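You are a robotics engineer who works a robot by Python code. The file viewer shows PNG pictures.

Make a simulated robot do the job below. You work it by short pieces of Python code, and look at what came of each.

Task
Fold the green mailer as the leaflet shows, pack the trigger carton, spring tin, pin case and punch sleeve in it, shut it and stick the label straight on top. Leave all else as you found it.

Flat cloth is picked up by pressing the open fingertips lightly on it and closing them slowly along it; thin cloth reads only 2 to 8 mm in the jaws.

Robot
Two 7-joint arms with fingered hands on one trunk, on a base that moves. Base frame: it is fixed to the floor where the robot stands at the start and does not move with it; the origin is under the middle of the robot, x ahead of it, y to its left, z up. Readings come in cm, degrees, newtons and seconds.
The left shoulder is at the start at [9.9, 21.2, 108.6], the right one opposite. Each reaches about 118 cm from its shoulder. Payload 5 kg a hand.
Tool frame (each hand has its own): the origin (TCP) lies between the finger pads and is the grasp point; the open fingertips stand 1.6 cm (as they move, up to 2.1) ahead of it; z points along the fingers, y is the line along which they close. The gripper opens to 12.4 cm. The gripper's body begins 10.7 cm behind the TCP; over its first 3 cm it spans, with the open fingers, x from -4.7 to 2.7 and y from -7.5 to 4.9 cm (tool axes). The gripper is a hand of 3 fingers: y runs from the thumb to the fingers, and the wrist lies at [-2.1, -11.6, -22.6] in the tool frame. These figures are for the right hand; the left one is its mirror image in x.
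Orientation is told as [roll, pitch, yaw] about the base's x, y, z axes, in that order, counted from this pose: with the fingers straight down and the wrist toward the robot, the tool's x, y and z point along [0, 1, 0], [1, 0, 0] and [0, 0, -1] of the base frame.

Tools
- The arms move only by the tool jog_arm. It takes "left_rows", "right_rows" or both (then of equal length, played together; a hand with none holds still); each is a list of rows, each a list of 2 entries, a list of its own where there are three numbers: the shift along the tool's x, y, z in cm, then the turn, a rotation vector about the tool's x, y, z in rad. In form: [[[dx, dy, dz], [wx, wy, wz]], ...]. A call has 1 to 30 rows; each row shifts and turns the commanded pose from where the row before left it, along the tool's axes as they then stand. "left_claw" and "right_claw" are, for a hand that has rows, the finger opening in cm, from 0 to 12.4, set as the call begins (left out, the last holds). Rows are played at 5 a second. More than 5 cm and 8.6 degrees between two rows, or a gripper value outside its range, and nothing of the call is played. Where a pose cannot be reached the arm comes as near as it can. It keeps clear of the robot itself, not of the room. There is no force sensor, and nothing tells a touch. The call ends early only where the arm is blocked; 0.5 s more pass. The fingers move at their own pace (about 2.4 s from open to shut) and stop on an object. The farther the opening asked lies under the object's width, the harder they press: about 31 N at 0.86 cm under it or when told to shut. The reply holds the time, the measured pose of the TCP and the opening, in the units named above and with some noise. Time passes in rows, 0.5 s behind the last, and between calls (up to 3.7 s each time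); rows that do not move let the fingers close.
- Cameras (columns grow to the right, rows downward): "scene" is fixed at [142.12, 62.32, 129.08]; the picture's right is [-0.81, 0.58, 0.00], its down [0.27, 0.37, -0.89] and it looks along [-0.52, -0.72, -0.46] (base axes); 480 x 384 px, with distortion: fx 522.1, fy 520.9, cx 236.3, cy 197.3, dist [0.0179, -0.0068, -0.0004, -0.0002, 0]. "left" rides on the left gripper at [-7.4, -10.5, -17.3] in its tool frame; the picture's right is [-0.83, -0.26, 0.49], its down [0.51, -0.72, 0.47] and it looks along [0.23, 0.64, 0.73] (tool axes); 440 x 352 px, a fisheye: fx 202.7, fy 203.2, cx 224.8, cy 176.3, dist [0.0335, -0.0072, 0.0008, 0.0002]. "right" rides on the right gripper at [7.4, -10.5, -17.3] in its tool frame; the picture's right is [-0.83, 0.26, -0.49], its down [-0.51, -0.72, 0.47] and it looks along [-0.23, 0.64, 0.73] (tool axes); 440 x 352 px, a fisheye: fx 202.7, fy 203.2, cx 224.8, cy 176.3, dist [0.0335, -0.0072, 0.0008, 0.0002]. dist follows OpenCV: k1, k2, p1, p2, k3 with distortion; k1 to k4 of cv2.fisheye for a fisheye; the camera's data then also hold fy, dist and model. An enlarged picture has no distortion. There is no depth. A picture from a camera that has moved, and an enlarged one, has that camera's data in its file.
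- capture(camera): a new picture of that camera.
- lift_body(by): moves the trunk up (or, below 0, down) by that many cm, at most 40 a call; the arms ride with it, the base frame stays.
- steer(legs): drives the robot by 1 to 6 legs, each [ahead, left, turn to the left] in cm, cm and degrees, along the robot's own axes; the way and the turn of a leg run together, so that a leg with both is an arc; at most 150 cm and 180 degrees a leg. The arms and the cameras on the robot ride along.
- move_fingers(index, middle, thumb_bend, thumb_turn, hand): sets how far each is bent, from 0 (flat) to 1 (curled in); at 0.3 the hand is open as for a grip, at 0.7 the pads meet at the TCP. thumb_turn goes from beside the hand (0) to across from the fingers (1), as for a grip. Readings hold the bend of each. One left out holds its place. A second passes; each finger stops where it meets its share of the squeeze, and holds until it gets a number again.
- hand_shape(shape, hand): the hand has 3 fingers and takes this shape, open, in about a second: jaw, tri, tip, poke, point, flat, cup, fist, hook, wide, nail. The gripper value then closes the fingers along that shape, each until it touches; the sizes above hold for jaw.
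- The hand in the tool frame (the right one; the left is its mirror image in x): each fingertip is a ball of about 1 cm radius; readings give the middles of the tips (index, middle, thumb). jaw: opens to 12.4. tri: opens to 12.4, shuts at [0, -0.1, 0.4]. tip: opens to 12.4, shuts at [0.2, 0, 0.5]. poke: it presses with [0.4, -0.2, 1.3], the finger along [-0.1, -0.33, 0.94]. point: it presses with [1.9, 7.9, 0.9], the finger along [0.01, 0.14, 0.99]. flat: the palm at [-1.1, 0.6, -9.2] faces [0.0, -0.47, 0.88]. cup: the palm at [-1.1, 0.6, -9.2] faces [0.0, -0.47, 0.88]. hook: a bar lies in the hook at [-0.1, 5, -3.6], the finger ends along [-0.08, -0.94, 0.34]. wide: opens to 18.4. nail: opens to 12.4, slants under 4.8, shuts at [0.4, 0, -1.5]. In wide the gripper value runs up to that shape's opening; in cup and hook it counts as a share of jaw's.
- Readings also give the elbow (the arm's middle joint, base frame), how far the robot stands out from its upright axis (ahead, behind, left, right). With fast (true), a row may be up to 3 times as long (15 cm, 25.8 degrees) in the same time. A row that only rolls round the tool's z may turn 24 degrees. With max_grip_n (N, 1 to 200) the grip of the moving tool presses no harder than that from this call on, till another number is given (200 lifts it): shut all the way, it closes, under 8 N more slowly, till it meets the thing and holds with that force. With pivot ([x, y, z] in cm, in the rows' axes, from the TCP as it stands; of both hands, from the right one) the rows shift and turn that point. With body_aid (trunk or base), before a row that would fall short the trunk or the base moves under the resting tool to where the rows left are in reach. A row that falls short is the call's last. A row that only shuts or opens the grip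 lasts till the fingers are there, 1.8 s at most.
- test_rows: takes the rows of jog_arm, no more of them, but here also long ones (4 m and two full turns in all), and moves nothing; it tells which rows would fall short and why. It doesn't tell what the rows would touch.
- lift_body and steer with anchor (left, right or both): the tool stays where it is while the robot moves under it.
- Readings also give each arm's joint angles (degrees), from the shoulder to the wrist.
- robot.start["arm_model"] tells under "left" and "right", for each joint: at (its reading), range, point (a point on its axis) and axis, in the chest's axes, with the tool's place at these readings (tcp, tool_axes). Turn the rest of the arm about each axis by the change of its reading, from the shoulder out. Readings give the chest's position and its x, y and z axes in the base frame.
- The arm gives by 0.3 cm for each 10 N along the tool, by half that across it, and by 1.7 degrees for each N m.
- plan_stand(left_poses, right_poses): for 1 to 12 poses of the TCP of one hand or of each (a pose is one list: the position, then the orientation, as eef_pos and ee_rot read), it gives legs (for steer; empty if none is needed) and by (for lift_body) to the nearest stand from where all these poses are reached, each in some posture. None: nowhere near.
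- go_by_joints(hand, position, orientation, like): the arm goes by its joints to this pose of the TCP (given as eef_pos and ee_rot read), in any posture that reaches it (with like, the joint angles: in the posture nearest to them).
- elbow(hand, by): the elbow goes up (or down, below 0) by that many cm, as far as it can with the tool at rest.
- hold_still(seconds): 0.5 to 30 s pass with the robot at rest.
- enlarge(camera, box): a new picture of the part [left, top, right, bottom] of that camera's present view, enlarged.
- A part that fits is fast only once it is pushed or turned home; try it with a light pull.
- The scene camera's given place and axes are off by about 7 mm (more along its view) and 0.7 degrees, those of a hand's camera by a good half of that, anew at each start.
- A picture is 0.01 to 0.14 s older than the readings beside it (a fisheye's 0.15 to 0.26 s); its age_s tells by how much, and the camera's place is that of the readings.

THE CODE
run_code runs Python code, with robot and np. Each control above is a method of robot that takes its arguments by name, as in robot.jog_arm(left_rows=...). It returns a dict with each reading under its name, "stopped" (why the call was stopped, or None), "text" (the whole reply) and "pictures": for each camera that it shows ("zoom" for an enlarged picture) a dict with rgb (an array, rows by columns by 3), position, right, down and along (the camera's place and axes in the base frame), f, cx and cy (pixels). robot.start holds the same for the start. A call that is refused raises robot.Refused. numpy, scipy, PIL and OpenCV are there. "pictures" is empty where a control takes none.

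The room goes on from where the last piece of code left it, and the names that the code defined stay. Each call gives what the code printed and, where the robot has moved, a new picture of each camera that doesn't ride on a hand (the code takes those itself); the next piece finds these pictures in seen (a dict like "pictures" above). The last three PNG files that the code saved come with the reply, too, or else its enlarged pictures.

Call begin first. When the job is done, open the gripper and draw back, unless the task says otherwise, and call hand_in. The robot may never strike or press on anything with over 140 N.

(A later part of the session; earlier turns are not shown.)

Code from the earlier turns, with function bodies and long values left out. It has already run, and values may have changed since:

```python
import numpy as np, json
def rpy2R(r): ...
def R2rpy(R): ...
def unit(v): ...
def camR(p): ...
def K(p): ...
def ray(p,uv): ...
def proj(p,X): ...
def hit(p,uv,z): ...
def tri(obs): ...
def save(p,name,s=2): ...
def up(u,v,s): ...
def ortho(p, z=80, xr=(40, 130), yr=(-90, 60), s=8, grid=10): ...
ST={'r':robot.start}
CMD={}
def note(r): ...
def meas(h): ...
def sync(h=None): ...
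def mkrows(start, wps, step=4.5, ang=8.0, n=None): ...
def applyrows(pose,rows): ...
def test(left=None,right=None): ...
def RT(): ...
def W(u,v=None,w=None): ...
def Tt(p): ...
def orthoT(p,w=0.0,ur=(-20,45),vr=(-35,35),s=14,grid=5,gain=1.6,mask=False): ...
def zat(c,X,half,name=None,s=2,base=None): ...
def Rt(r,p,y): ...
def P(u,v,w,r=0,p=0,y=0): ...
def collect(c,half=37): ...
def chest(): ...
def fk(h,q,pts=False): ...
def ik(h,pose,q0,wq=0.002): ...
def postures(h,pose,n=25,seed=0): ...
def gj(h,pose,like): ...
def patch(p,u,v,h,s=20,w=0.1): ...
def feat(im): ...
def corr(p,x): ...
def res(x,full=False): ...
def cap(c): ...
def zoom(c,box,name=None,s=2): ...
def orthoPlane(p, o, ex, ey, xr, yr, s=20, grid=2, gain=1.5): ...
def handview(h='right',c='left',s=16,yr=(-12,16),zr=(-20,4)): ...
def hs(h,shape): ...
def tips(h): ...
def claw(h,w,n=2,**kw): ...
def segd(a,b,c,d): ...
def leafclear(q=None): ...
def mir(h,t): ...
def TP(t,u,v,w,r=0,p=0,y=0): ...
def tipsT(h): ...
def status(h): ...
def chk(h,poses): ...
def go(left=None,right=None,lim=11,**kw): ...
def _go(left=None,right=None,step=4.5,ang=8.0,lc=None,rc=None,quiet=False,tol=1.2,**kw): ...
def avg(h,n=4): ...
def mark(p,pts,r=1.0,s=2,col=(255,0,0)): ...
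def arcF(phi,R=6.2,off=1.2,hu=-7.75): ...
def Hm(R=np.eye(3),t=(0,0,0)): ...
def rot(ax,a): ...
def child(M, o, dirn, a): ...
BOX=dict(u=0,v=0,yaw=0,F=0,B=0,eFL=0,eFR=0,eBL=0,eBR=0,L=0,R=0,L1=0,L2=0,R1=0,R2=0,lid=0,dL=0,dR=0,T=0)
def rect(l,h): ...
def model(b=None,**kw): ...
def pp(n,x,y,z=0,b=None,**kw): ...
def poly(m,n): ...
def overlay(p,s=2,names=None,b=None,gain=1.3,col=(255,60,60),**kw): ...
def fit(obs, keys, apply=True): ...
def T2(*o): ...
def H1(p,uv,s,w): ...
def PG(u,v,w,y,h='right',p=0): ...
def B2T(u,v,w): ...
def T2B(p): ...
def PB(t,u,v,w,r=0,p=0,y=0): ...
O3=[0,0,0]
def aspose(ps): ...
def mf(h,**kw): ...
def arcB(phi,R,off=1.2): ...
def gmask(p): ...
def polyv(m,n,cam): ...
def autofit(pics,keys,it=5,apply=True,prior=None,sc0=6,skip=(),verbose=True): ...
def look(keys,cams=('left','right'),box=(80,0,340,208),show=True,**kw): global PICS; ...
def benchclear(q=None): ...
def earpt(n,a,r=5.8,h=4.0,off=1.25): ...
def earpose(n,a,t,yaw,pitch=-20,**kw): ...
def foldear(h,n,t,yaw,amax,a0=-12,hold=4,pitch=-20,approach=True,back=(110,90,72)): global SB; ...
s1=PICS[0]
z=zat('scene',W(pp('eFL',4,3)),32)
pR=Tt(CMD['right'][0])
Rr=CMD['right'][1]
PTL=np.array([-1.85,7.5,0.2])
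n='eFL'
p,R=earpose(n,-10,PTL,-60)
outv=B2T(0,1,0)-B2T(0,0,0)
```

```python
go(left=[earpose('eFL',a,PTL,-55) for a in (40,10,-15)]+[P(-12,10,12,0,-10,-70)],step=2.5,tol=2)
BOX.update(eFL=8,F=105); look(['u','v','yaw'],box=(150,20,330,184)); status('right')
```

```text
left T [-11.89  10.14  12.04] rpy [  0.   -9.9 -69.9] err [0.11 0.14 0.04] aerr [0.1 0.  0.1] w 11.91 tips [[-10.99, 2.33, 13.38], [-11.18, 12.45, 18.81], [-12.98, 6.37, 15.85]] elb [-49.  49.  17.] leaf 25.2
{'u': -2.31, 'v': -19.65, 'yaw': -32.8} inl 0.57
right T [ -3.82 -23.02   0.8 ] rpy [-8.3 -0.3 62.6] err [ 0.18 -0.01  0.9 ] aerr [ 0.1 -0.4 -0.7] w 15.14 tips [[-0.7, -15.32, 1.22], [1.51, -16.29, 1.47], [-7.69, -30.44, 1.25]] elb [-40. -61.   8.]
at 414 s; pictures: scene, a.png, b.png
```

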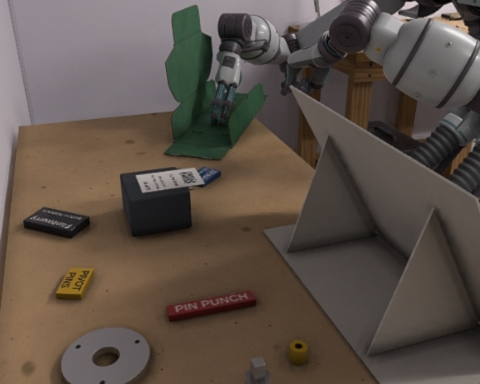

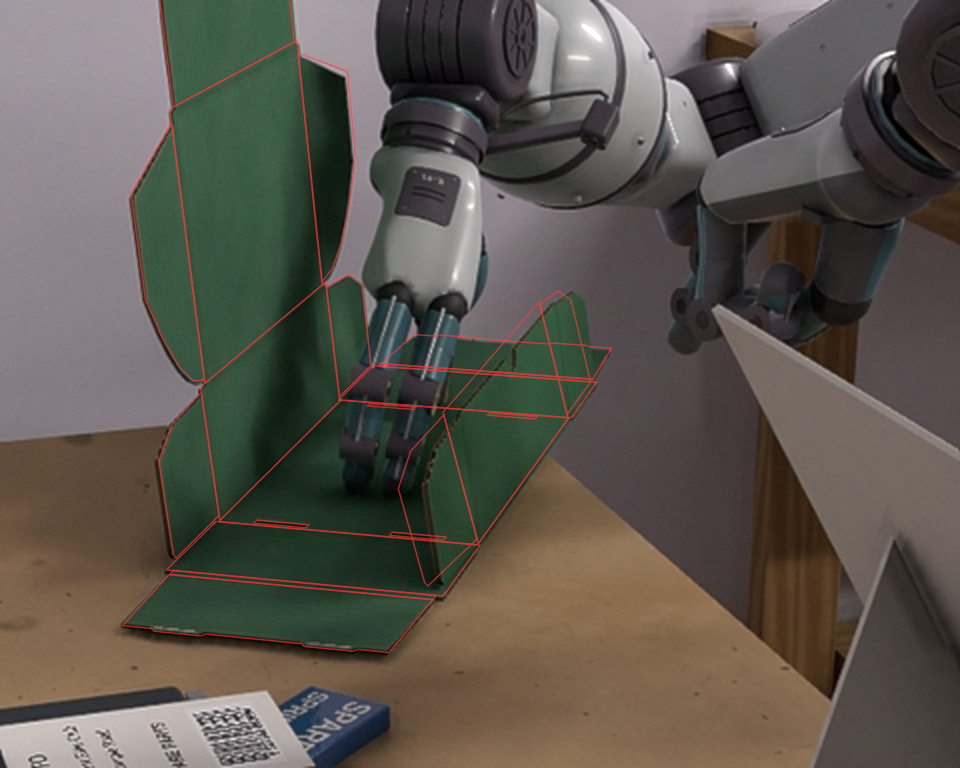

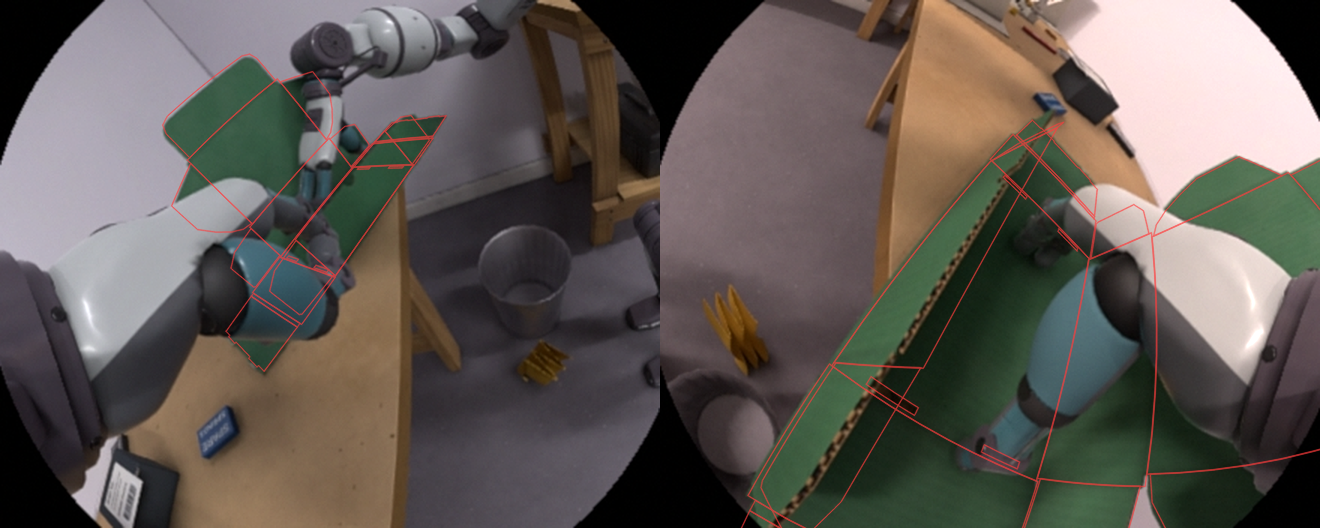

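```python
BOX.update(F=101,eFL=2)
pR=Tt(CMD['right'][0]); Rr=CMD['right'][1]
go(right=(W(pR+[0,0,4]),Rr),step=1.5,tol=2)
go(right=[PB(O3,1,-5,14,-8,0,90),P(-10,-42,20,0,0,55)],step=3)
hs('left','jaw'); claw('left',4,4)
r=note(robot.lift_body(by=6)); sync(); status('left'); status('right')
look(['u','v','yaw','B','F'],box=(150,20,330,184),prior={'F':4,'B':4},sc0=3)
```

```text
right T [ -3.97 -23.1    3.7 ] rpy [-8.1  0.2 63.2] err [ 0.03 -0.09 -0.2 ] aerr [-0.2  0.  -0.1] w 14.97 tips [[-0.97, -15.24, 4.01], [1.24, -16.2, 4.21], [-7.83, -30.65, 4.22]] elb [-40. -61.  10.] 
right T [ -9.91 -42.12  20.15] rpy [-0.2 -0.4 55.3] err [ 0.09 -0.12  0.15] aerr [ 0.2 -0.4  0.3] w 14.95 tips [[-5.82, -34.79, 20.67], [-3.76, -36.05, 20.53], [-14.72, -49.11, 20.58]] elb [-47. -73.  19.] 
left T [-11.97  10.17  17.93] rpy [ -0.   -9.7 -70. ] err [0. 0. 0.] aerr [0. 0. 0.] w 4.11 tips [[-11.72, 7.03, 17.93], [-9.35, 7.93, 18.0], [-12.96, 12.99, 17.1]] elb [-49.  46.  19.] leaf 27.4
right T [ -9.93 -42.08  25.83] rpy [-0.1 -0.1 55.2] err [0. 0. 0.] aerr [0. 0. 0.] w 14.95 tips [[-5.83, -34.76, 26.3], [-3.77, -36.02, 26.17], [-14.75, -49.06, 26.31]] elb [-47. -72.  24.] 
{'u': -1.99, 'v': -19.36, 'yaw': -32.8, 'B': 85.8, 'F': 97.3} inl 0.59
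at 423 s; pictures: scene, a.png, b.png
```

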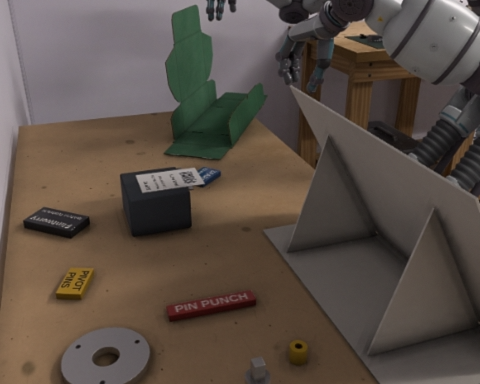

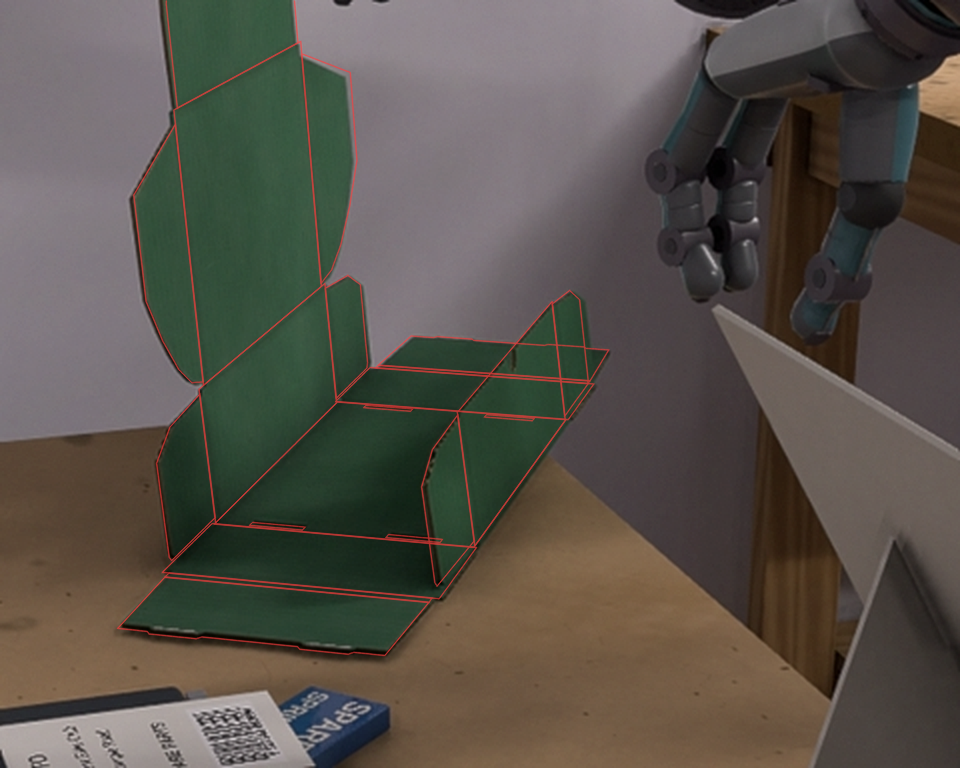

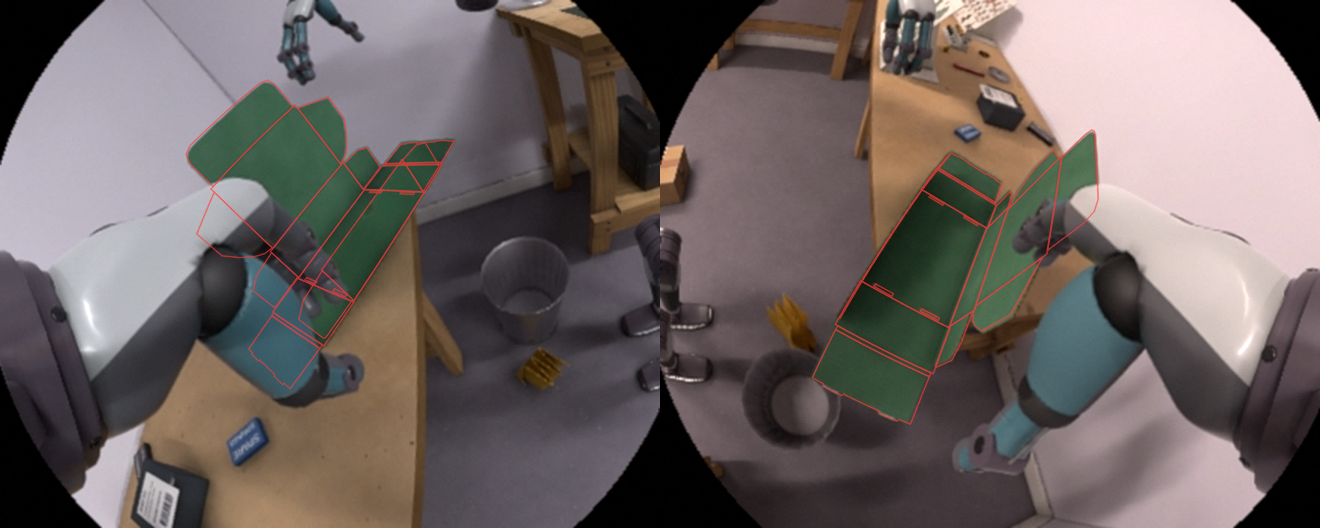

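```python
def withbox(f,**kw):
    old=dict(BOX); BOX.update(kw)
    try: return f()
    finally: BOX.update(old)
def movebox(h,c,rpy,tu,tv,ty,grip=20,above=7,lift=0.1,open_=4):
    R0_=PB(O3,*c,*rpy)[1]; zb=T2B(Tt(W(B2T(0,0,0))-R0_[:,2]))
    pre=np.array(c)+above*zb
    go(**{h:[PB(O3,*(pre+[0,0,3]),*rpy),PB(O3,*pre,*rpy)]},step=3,quiet=True)
    go(**{h:PB(O3,*c,*rpy)},step=1.5)
    claw(h,0,5,max_grip_n=grip); tips(h)
    u0,v0,y0=BOX['u'],BOX['v'],BOX['yaw']; n=max(2,int(max(np.hypot(tu-u0,tv-v0)/1.0,abs(ty-y0)/2.5)))
    wp=[withbox(lambda:PB(O3,*(np.array(c)+[0,0,lift]),*rpy),u=u0+(tu-u0)*t,v=v0+(tv-v0)*t,yaw=y0+(ty-y0)*t) for t in np.linspace(0,1,n+1)[1:]]
    BOX.update(u=tu,v=tv,yaw=ty)
    go(**{h:wp+[PB(O3,*c,*rpy)]},step=2)
    claw(h,open_,4,max_grip_n=200)
    go(**{h:PB(O3,*(pre+[0,0,2]),*rpy)},step=2)
c=T2B(pp('F',5.2,-3.5,-0.1)); print(c)
movebox('left',c,(0,6,0),-0.5,-15,-12)
go(left=P(-12,8,16,0,0,-50))
look(['u','v','yaw','B','F'],box=(150,10,330,184),prior={'F':4,'B':4},sc0=10,it=6)
```

```text
[-7.19  3.5   5.35]
left T [ -6.12 -12.75   5.55] rpy [ -0.3   6.2 -33. ] err [ 0.02 -0.24  0.2 ] aerr [-0.1  0.3 -0.1] w 4.11 tips [[-4.13, -15.05, 4.72], [-2.76, -12.91, 4.78], [-8.7, -11.03, 5.58]] elb [-36.  29.  13.] leaf 31.9
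left jaw 0.02 [0.7, 0.71, 0.68, 1.0] [[-0.77, 0.5, 0.58], [1.6, 0.58, 0.39], [0.01, -1.26, 0.37]]
left T [ -6.96 -10.32   5.68] rpy [ -0.4   5.9 -12. ] err [-0.15 -0.24  0.33] aerr [-0.4 -0.   0. ] w 0.02 tips [[-6.69, -11.17, 5.06], [-5.95, -8.93, 5.17], [-8.17, -10.02, 5.53]] elb [-37.  28.  12.] leaf 32.3
left T [ -5.97 -10.41  14.58] rpy [ -0.4   6.  -11.8] err [ 0.12 -0.18  0.27] aerr [-0.4  0.1  0.2] w 4.03 tips [[-3.47, -11.84, 13.91], [-2.86, -9.45, 13.74], [-9.07, -9.81, 14.47]] elb [-33.  27.  16.] leaf 31.3
left T [-11.96   7.74  16.12] rpy [ -0.3  -0.1 -50.1] err [ 0.04 -0.26  0.12] aerr [-0.3  0.2 -0.1] w 4.03 tips [[-10.84, 5.02, 15.74], [-8.88, 6.51, 15.59], [-14.0, 10.11, 15.67]] elb [-47.  45.  19.] leaf 33.1
{'u': -1.34, 'v': -15.72, 'yaw': -16.7, 'B': 85.4, 'F': 156.0} inl 0.59
at 438 s; pictures: scene, a.png, b.png
```

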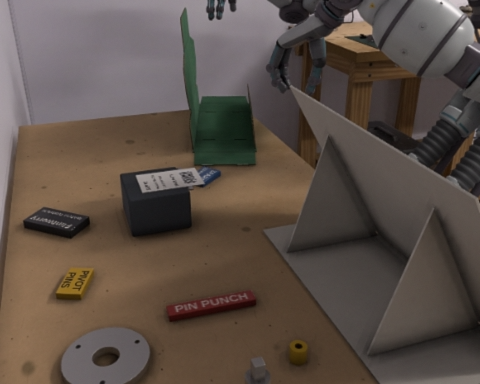

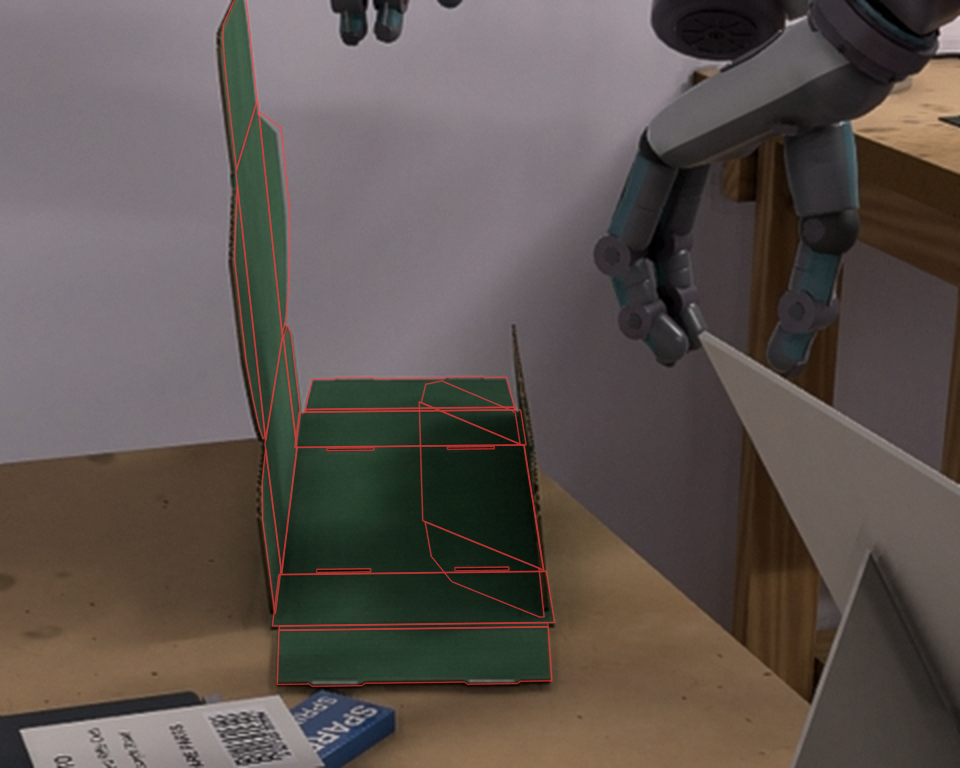

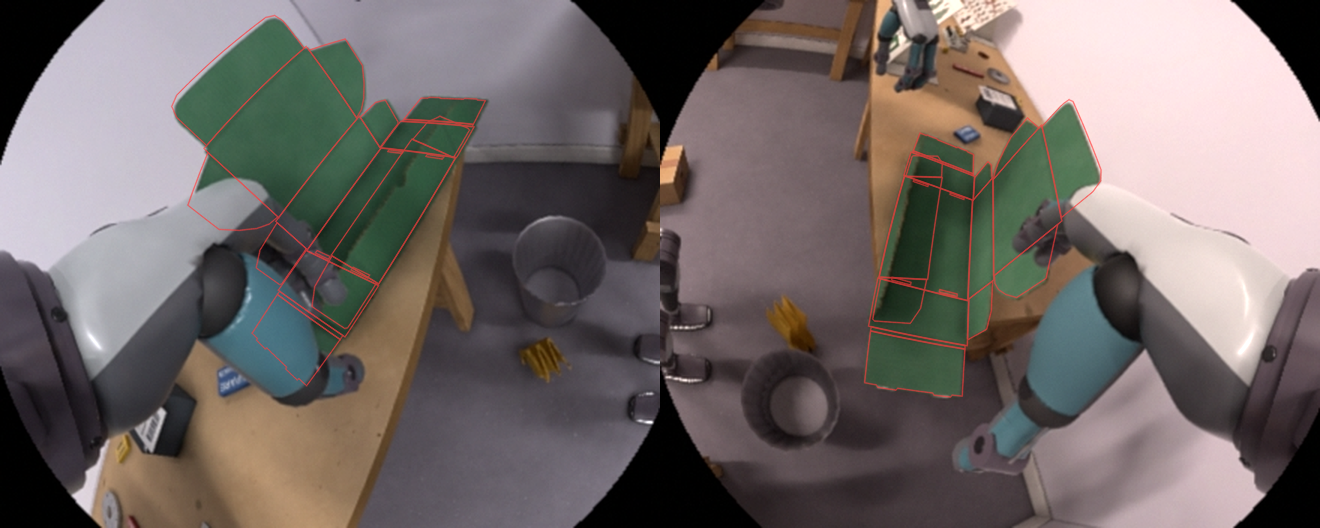

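```python
BOX['F']=97
_af=autofit
def autofit(pics,keys,prior=None,**kw):
    b0=dict(BOX); b=_af(pics,keys,prior=prior,**kw)
    bad=[k for k in keys if k not in('u','v','yaw') and abs(b[k]-b0[k])>3*(prior or {}).get(k,8)]
    if bad:
        print('diverged',bad); BOX.update(b0); keys=[k for k in keys if k not in bad]
        if keys: b=_af(pics,keys,prior=prior,**kw)
    return b
go(right=[PB(O3,-2,-9,15,0,0,85),PB(O3,-2.5,-5,12,2,0,90),PB(O3,-2.8,-5,4,2,0,90),PB(O3,-3.6,-5,1.3,2,0,90)],step=3)
go(right=PB(O3,-3.6,-5,0.2,2,0,90),step=0.4,tol=2)
go(right=PB(O3,-3.7,-5,0.05,-14,0,90),ang=3,tol=2); tips('right')
BOX['F']=82; look(['u','v','yaw','F'],box=(150,10,330,184),prior={'F':5},sc0=4)
```

```text
right T [ -6.37 -19.53   1.23] rpy [ 2.1  0.3 73.1] err [-0.15 -0.06 -0.07] aerr [-0.3  0.2 -0.2] w 14.95 tips [[-4.7, -11.3, 1.68], [-2.36, -11.87, 1.45], [-8.79, -27.66, 1.76]] elb [-40. -58.  12.] 
right T [ -6.22 -19.48   0.91] rpy [ 1.5 -1.1 72.9] err [ 0.   -0.01  0.71] aerr [ 0.9 -0.8 -0.4] w 15.03 tips [[-4.53, -11.26, 1.55], [-2.33, -11.86, 1.4], [-8.71, -27.63, 1.37]] elb [-41. -57.  11.] 
right T [ -6.42 -19.38   0.85] rpy [-14.   -0.6  73.2] err [-0.1   0.06  0.8 ] aerr [ 0.6 -0.2 -0.1] w 14.97 tips [[-4.86, -10.95, 1.14], [-2.6, -11.81, 1.58], [-9.05, -27.55, 1.25]] elb [-43. -60.  11.] 
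right wide 14.97 [0.24, 0.25, 0.01, 1.0] [[0.87, 8.53, -0.42], [-1.58, 8.36, -0.27], [0.03, -8.57, -0.51]]
{'u': -1.25, 'v': -15.82, 'yaw': -16.3, 'F': 84.7} inl 0.49
at 444 s; pictures: scene, a.png, b.png
```

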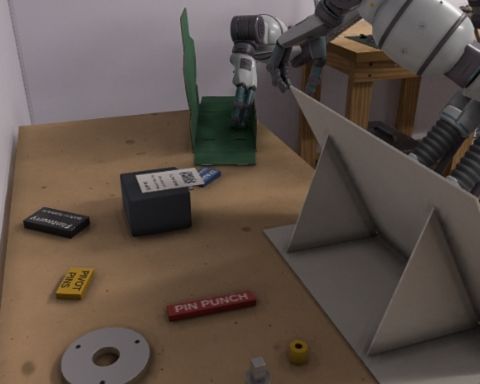

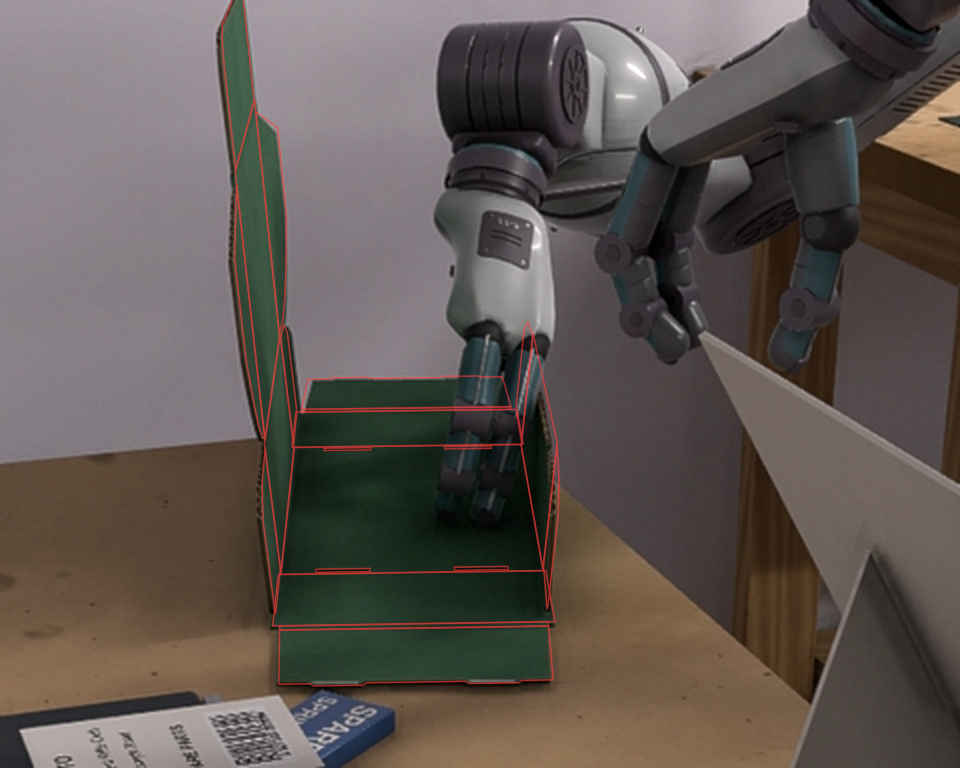

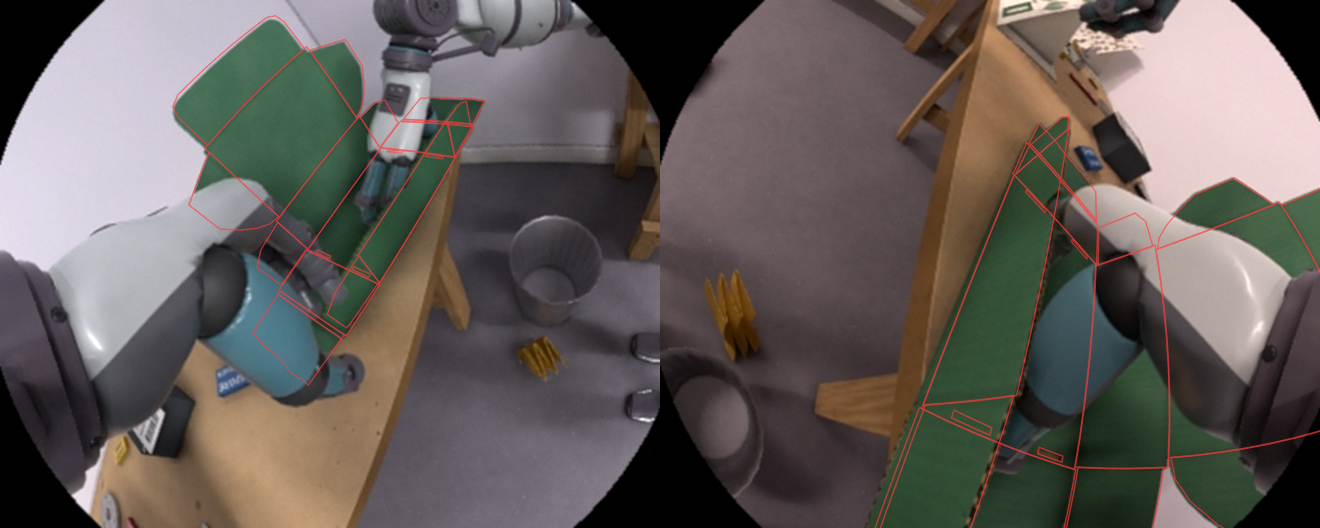

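```python
go(right=PB(O3,-3.7,-5,0.05,-20,0,90),ang=3,tol=2)
BOX['F']=81
hs('left','point'); note(robot.hold_still(seconds=1)); tips('left'); PTL=np.array(ST['r']['left_fingertips'][0])
def earpose2(n,a,t,h=2.0,r=5.9,off=1.25,pitch=-8):
    sg=1 if n[2]=='L' else -1
    if n[1]=='F': yaw=np.interp(a,[30,130],[-60,-92]); roll=np.interp(a,[30,130],[8,-5])
    else: yaw=np.interp(a,[20,130],[-90,-72]); roll=np.interp(a,[10,130],[-12,6])
    X=earpt(n,a,r=r,h=h,off=off); X[2]=max(X[2],1.9)
    return TP(t,*X,sg*roll,pitch,sg*yaw+BOX['yaw'])
n='eFL'; p,R=earpose2(n,-12,PTL)
go(left=[(p+RT()@[-1,2,9],R),(p+RT()@[-1,1,2],R),(p,R)],step=3)
go(left=[earpose2(n,a,PTL) for a in (0,13,26,39,52,65)],step=1.2)
BOX['eFL']=60; look(['u','v','yaw'],box=(150,10,330,184))
```

```text
right T [ -6.25 -19.43   0.81] rpy [-20.   -0.8  73.8] err [-0.04  0.14  0.76] aerr [ 0.8 -0.2  0.1] w 15.07 tips [[-4.68, -10.9, 1.06], [-2.53, -11.69, 1.73], [-8.8, -27.46, 1.24]] elb [-44. -60.  10.] 
left point 0.01 [0.28, 1.0, 1.0, 0.87] [[-1.82, 7.71, 0.02], [1.46, -0.83, -6.95], [-2.29, 3.75, -3.29]]
left T [-6.49 11.54  1.25] rpy [  7.8  -8.3 -76. ] err [ 0.02 -0.07  0.15] aerr [-0.3  0.1  0.3] w 0.01 tips [[-6.39, 3.66, 2.1], [-6.45, 13.45, 8.14], [-8.33, 7.69, 4.71]] elb [-51.  43.  14.] leaf 19.4
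left T [1.21 7.5  2.04] rpy [  3.7  -8.  -87.4] err [-0.19 -0.12  0.08] aerr [ 0.  -0.2  0.1] w 11.91 tips [[-0.28, -0.12, 3.0], [2.13, 9.34, 8.89], [-1.14, 4.11, 5.67]] elb [-39.  36.  15.] leaf 18.2
{'u': -1.12, 'v': -15.58, 'yaw': -16.3} inl 0.52
at 453 s; pictures: scene, a.png, b.png
```

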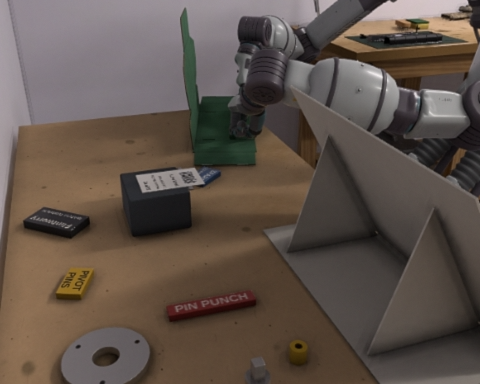

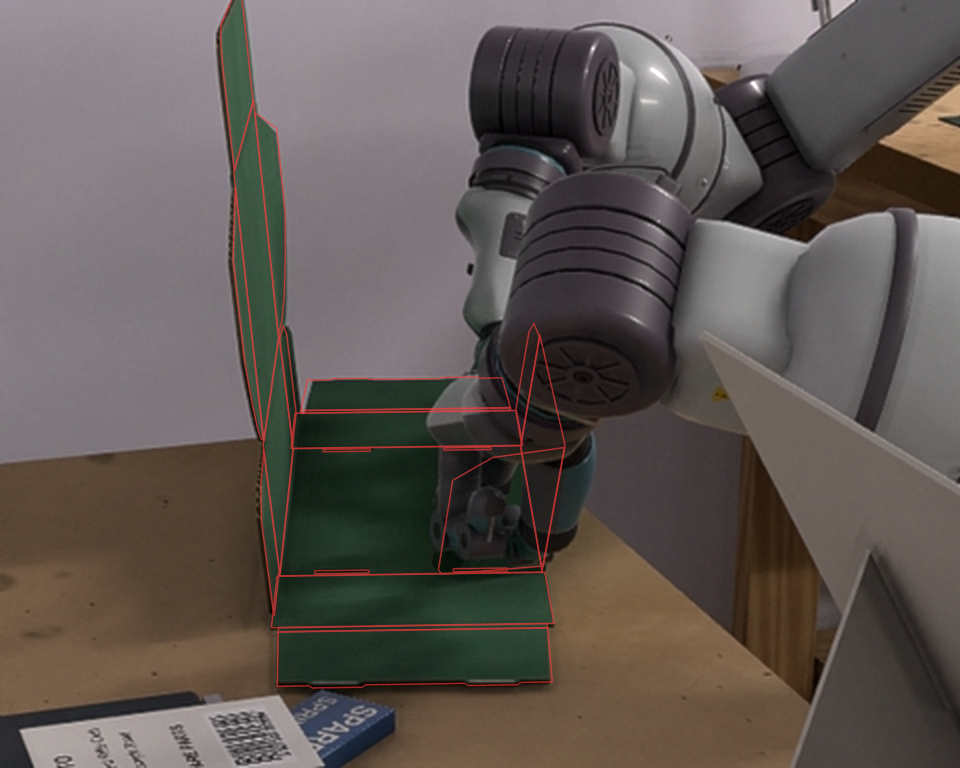

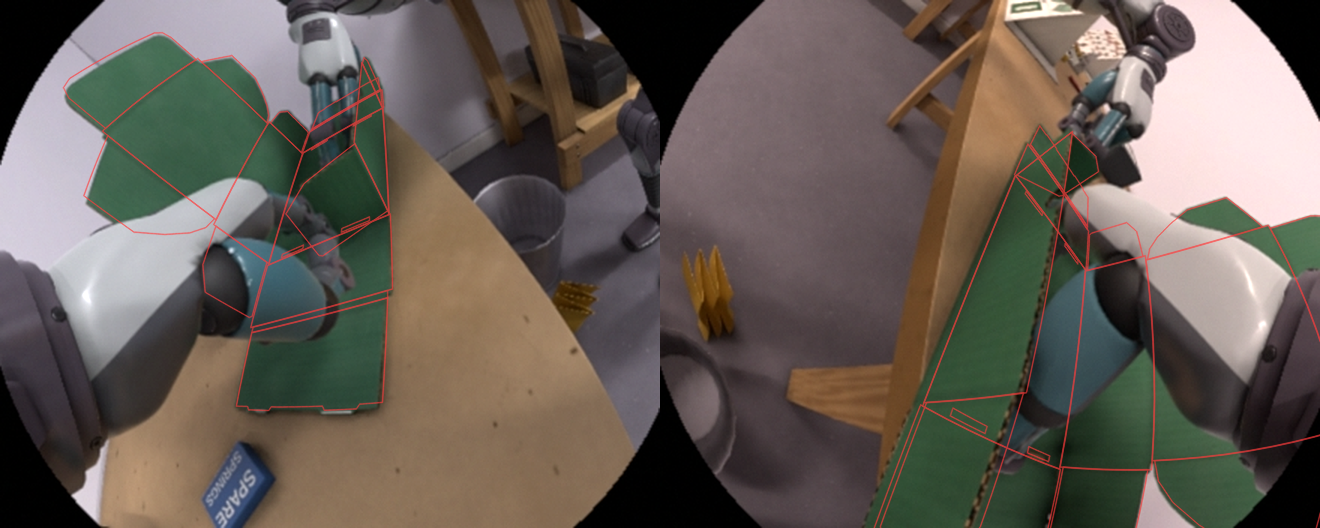

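```python
go(left=[earpose2(n,a,PTL) for a in (78,91,104,117,130)],step=1.2)
note(robot.hold_still(seconds=3)); a1=overlay(cap('left'),1.5,eFL=128)
wp=[earpose2(n,a,PTL) for a in (112,92,72)]; p,R=wp[-1]
go(left=wp+[(p+RT()@(outv*3+[0,0,4]),R)],step=1.6)
BOX['eFL']=90; look(['u','v','yaw'],box=(150,10,330,184))
save(np.hstack([a1,overlay(PICS[1],1.5)]),'b',1)
```

```text
left T [2.66 0.18 2.14] rpy [  -4.6   -8.3 -108.1] err [-0.16 -0.27  0.36] aerr [-0.4 -0.3  0.3] w 11.91 tips [[-1.3, -6.5, 3.42], [5.14, 1.27, 8.76], [-0.25, -2.24, 6.11]] elb [-31.  26.  18.] leaf 24.3
left T [3.28 9.59 6.13] rpy [  2.6  -8.2 -89.6] err [-0.11 -0.17  0.13] aerr [-0.2 -0.1  0.2] w 11.91 tips [[1.5, 1.77, 7.19], [4.42, 11.42, 12.95], [0.87, 6.32, 9.82]] elb [-37.  35.  18.] leaf 16.5
{'u': -1.13, 'v': -15.44, 'yaw': -16.5} inl 0.54
at 461 s; pictures: scene, a.png, b.png
```

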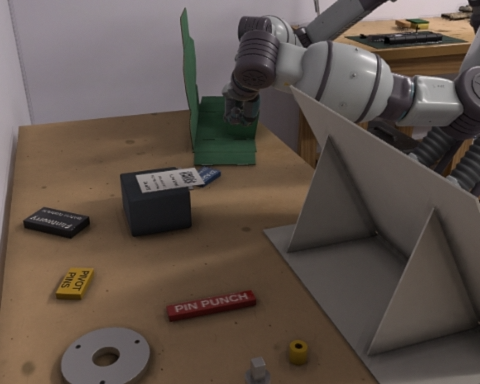

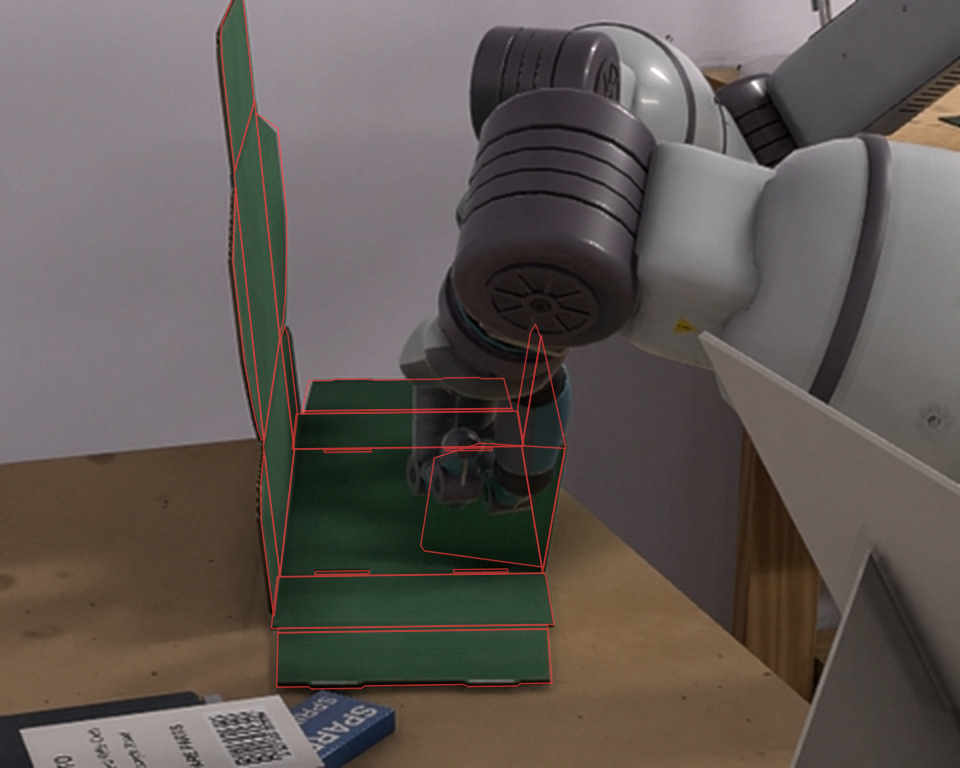

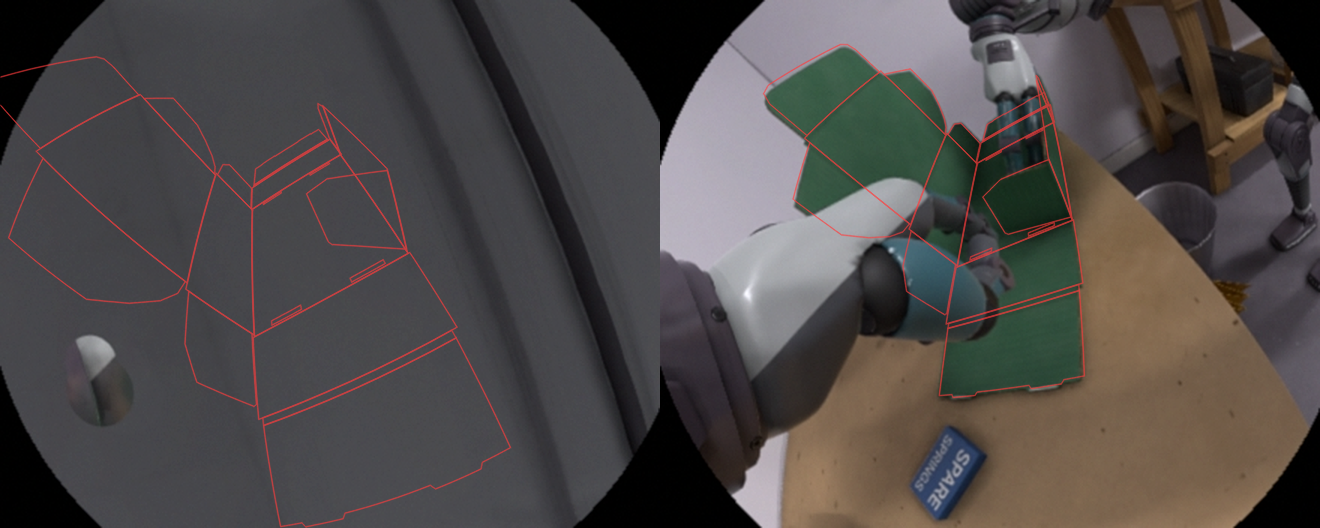

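```python
go(right=PB(O3,-3.7,-5,0.3,-4,0,90),ang=4,tol=2)
go(right=[PB(O3,-3,-5,4,-2,0,90),PB(O3,-3,-5,12,-2,0,85)],step=2.5)
hs('right','jaw'); claw('right',9,3)
go(right=[PB(O3,-2,-2,12,0,0,40),PB(O3,-1,1,11,0,0,3),PB(O3,-0.6,1,3,0,0,3)],step=2.5)
go(right=PB(O3,-0.3,1,2.2,0,0,3),step=0.5)
go(right=PB(O3,-0.3,1,1.0,0,0,3),step=0.4,tol=2); tips('right')
BOX['F']=87; look(['u','v','yaw','B','F'],box=(150,10,330,184),prior={'F':4,'B':3},sc0=3)
chk('left',[earpose2('eBL',a,PTL) for a in (-12,30,80,130)])
```

```text
right T [ -5.93 -19.27   0.81] rpy [-4.4 -0.8 73.5] err [ 0.16 -0.09  0.51] aerr [ 0.7 -0.6 -0. ] w 15.08 tips [[-4.47, -11.28, 1.15], [-2.05, -11.57, 1.47], [-8.72, -27.37, 1.29]] elb [-42. -58.  11.] 
right T [ -5.31 -19.36  12.01] rpy [-1.8  0.2 68.5] err [0.12 0.02 0.01] aerr [-0.1  0.3 -0. ] w 14.94 tips [[-3.1, -11.18, 12.37], [-0.84, -12.04, 12.32], [-8.41, -27.23, 12.59]] elb [-37. -58.  15.] 
right T [ -1.46 -14.3    3.12] rpy [ -0.1   0.2 -13.9] err [-0.04  0.01  0.12] aerr [-0.   0.2 -0.4] w 8.95 tips [[4.08, -14.85, 2.68], [3.47, -17.21, 2.71], [-6.86, -12.93, 2.91]] elb [-37. -46.   8.] 
right T [ -1.13 -14.37   2.29] rpy [ -0.1   0.1 -13.9] err [-0.    0.02  0.09] aerr [-0.1  0.1 -0.4] w 8.95 tips [[4.41, -14.92, 1.86], [3.8, -17.28, 1.89], [-6.53, -13.0, 2.07]] elb [-37. -46.   8.] 
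right T [ -1.1  -14.3    1.77] rpy [  0.1  -0.3 -13.8] err [0.03 0.09 0.77] aerr [ 0.  -0.3 -0.3] w 8.9 tips [[4.44, -14.84, 1.38], [3.84, -17.2, 1.41], [-6.5, -12.94, 1.51]] elb [-37. -46.   8.] 
right jaw 8.9 [0.41, 0.41, 0.42, 0.99] [[0.8, 5.51, 0.42], [-1.64, 5.49, 0.39], [0.03, -5.57, 0.23]]
{'u': -1.12, 'v': -15.45, 'yaw': -16.4, 'B': 81.6, 'F': 86.4} inl 0.52
left e 6.3 [ 104.    7.  -46.    9.   85.  -97. -104.] margin 7.0 elb [-23.  13.  32.] 26.9
left e 2.1 [ 104.    9.  -45.    9.   86. -100. -104.] margin 7.0 elb [-23.  14.  31.] 24.9
left e 5.5 [ 105.    7.  -44.    2.   89.  -98. -105.] margin 0.0 elb [-23.  13.  33.] 25.1
left e 11.1 [ 105.    5.  -44.    2.   91.  -92. -102.] margin 0.0 elb [-23.  11.  32.] 28.1
at 472 s; pictures: scene, a.png, b.png
```

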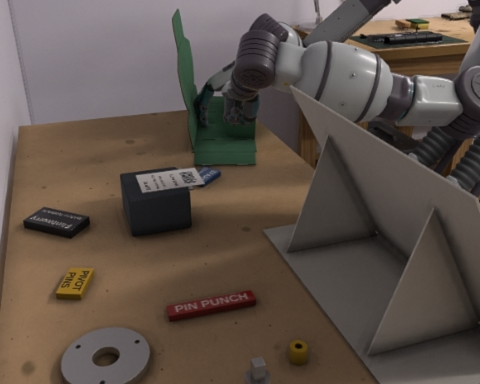

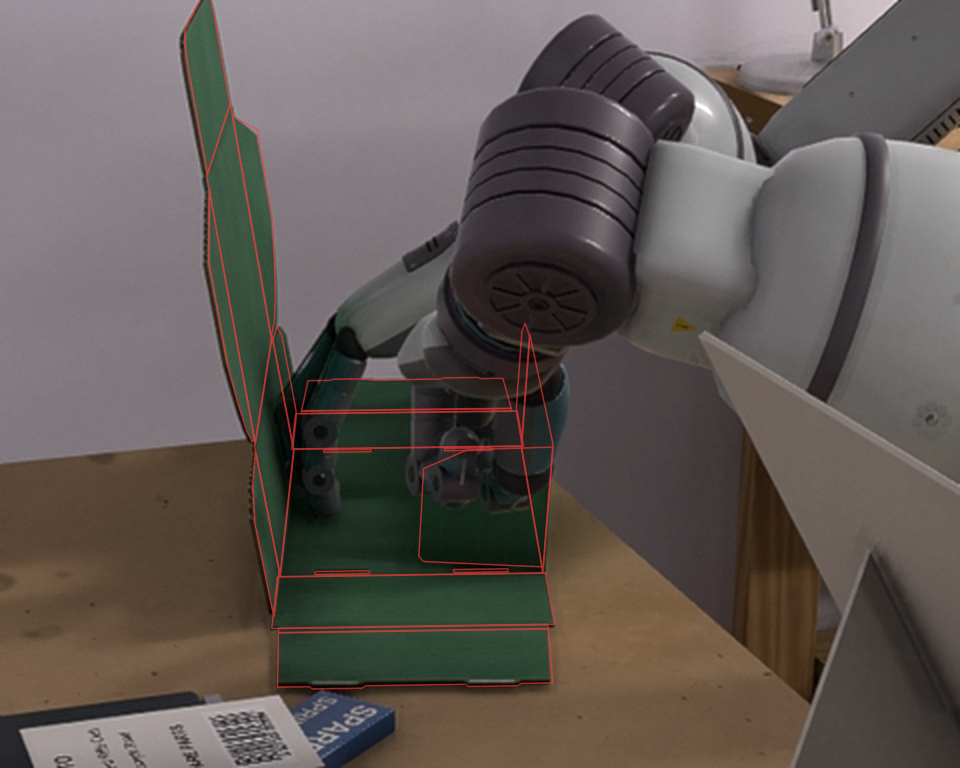

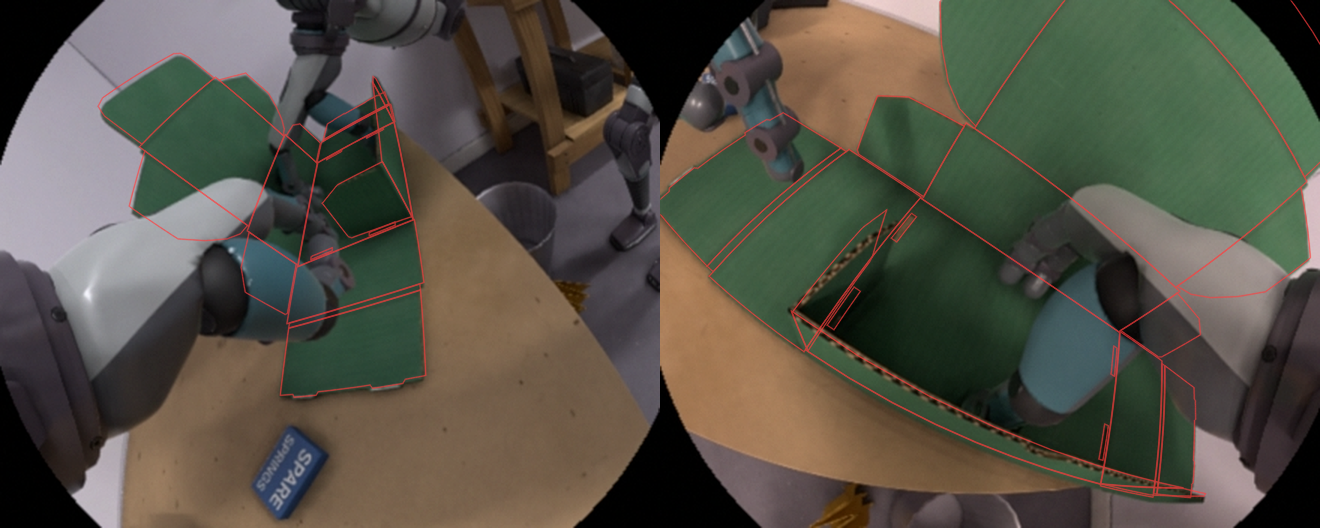

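```python
BOX.update(eFL=94)
def earpose2(n,a,t,h=2.0,r=5.9,off=1.25,pitch=-8,yb=(-58,-66),rb=(-10,6)):
    sg=1 if n[2]=='L' else -1
    if n[1]=='F': yaw=np.interp(a,[30,130],[-60,-85]); roll=np.interp(a,[30,130],[8,-5])
    else: yaw=np.interp(a,[20,130],yb); roll=np.interp(a,[10,130],rb)
    X=earpt(n,a,r=r,h=h,off=off); X[2]=max(X[2],1.9)
    return TP(t,*X,sg*roll,pitch,sg*yaw+BOX['yaw'])
chk('left',[earpose2('eBL',a,PTL) for a in (-14,30,80,130)])
print([Tt(q[0]+q[1]@[2.1,-11.6,-22.6]) for q in [earpose2('eBL',a,PTL) for a in (-14,30,80,130)]], Tt(fk('left',ST['r']['left_joint angles'],True)[2][1]))
```

```text
left e 0.0 [ 90.  20. -39.  41.  88. -83. -67.] margin 32.0 elb [-29.  24.  22.] 19.5
left e 0.0 [ 83.  27. -37.  58.  88. -82. -61.] margin 33.0 elb [-33.  29.  18.] 17.2
left e 0.0 [ 77.  32. -37.  74.  86. -78. -58.] margin 37.0 elb [-37.  33.  16.] 19.3
left e 0.0 [ 75.  30. -38.  80.  82. -74. -58.] margin 41.0 elb [-37.  32.  14.] 23.3
[array([15.5 , 21.45, 20.6 ]), array([10.62, 22.77, 21.46]), array([ 5.01, 19.96, 22.64]), array([ 2.63, 14.66, 22.93])] [-69.8    9.09  41.41]
at 472 s; pictures: none, as the robot has not moved
```

```python
n='eBL'; outv=B2T(0,1,0)-B2T(0,0,0); p,R=earpose2(n,-16,PTL)
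go(left=[PB(PTL,0,22.5,6,0,-8,-62),(p+RT()@(outv*4.5+[0,0,2]),R),(p+RT()@(outv*1.5),R),(p,R)],step=2.5)
go(left=[earpose2(n,a,PTL) for a in (0,13,26,39,52,65)],step=1.2)
BOX['eBL']=62; look(['u','v','yaw','B'],box=(150,10,330,184),prior={'B':3},sc0=3)
```

```text
left T [13.88  5.52  0.84] rpy [ -9.8  -8.1 -74.3] err [ 0.09 -0.18  0.31] aerr [-0.  -0.2  0.1] w 11.91 tips [[14.23, -2.44, 2.28], [15.9, 7.92, 7.28], [13.11, 1.98, 4.96]] elb [-28.  23.  22.] leaf 19.8
left T [6.56 6.16 1.9 ] rpy [ -2.9  -8.3 -77.2] err [ 0.04 -0.09  0.18] aerr [-0.3  0.2  0.4] w 0.0 tips [[6.36, -1.63, 3.21], [7.89, 8.33, 8.6], [5.2, 2.55, 5.81]] elb [-36.  32.  16.] leaf 18.3
{'u': -1.13, 'v': -15.34, 'yaw': -16.7, 'B': 82.2} inl 0.55
at 478 s; pictures: scene, a.png, b.png
```

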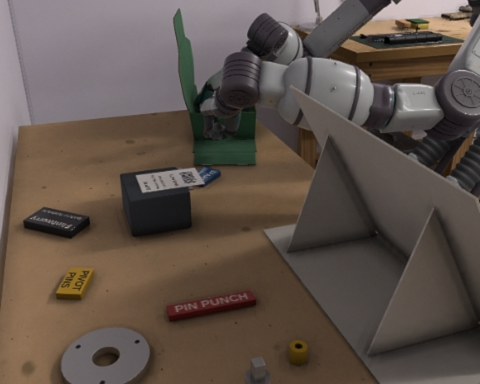

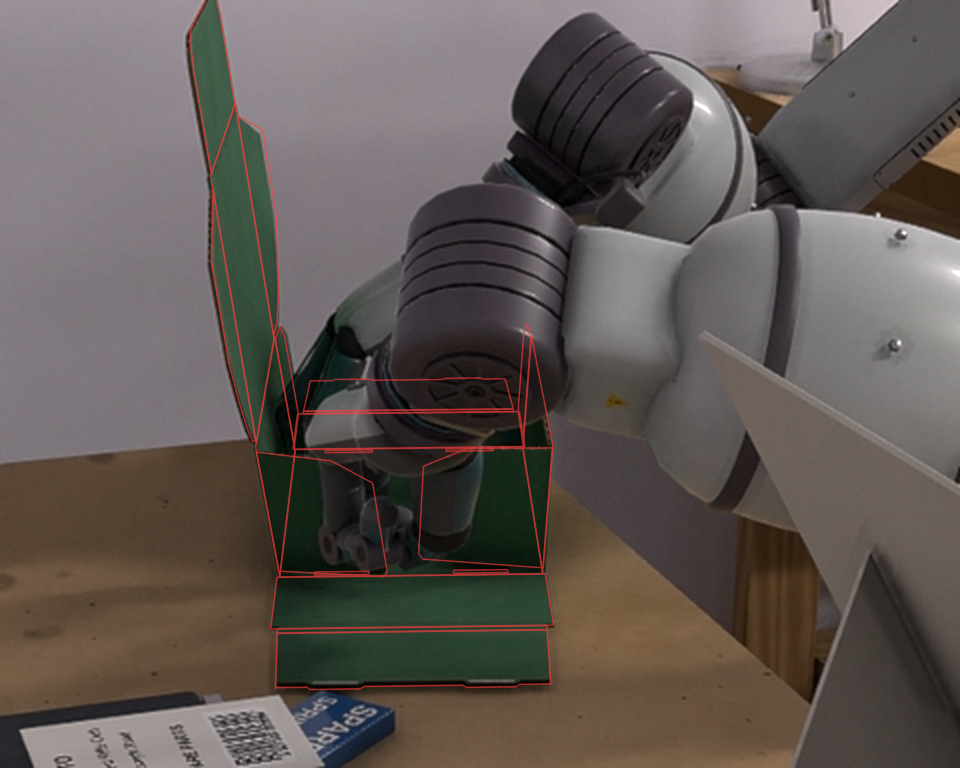

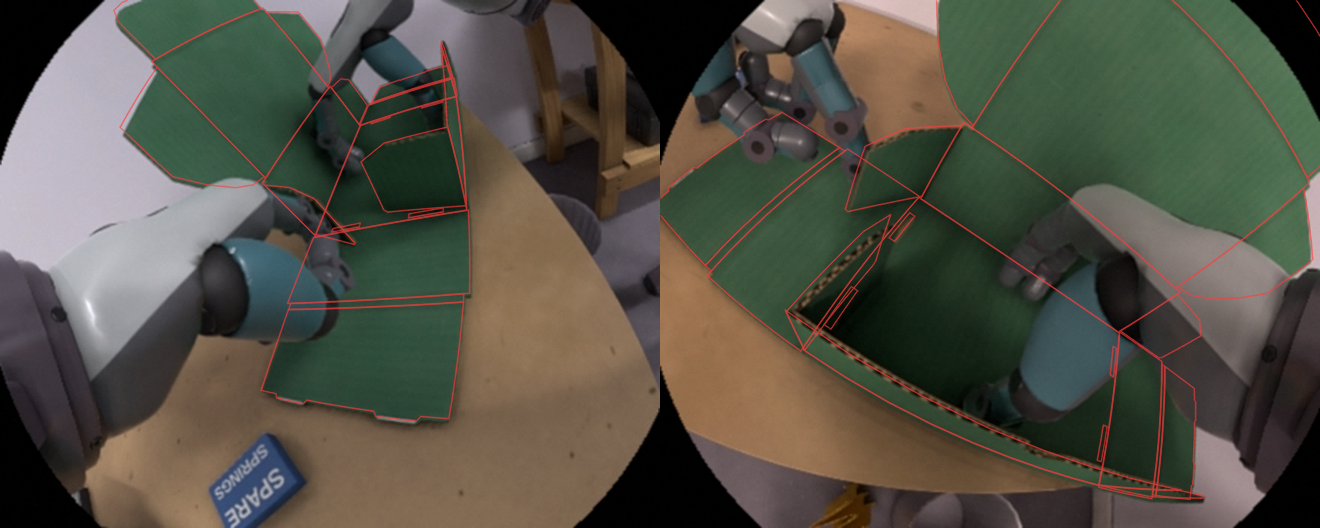

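```python
E2=lambda a:earpose2(n,a,PTL,yb=(-58,-76),rb=(-10,3))
go(left=[E2(a) for a in (78,91,104,117,128)],step=1.2)
note(robot.hold_still(seconds=3)); a1=overlay(cap('right'),1.5,eBL=126)
wp=[E2(a) for a in (112,92,72)]; p,R=wp[-1]
go(left=wp+[(p+RT()@(outv*5+[0,0,4]),R),P(-6,12,12,0,-5,-65)],step=1.8)
BOX['eBL']=90; look(['u','v','yaw'],box=(150,10,330,184))
save(np.hstack([a1,overlay(PICS[2],1.5)]),'b',1)
```

```text
left T [6.25 0.01 2.23] rpy [  2.7  -8.2 -92.2] err [ 0.09 -0.2   0.3 ] aerr [-0.2  0.1  0.1] w 0.0 tips [[4.11, -7.63, 3.23], [7.35, 1.74, 9.01], [3.68, -3.15, 5.91]] elb [-34.  28.  16.] leaf 22.9
left T [-6.01 11.75 12.27] rpy [ -0.2  -5.4 -64.8] err [-0.01 -0.25  0.27] aerr [-0.4  0.   0.2] w 11.91 tips [[-4.42, 4.01, 13.0], [-5.33, 13.79, 19.07], [-6.62, 7.68, 15.91]] elb [-47.  44.  18.] leaf 22.4
{'u': -1.01, 'v': -15.69, 'yaw': -16.2} inl 0.54
at 487 s; pictures: scene, a.png, b.png
```

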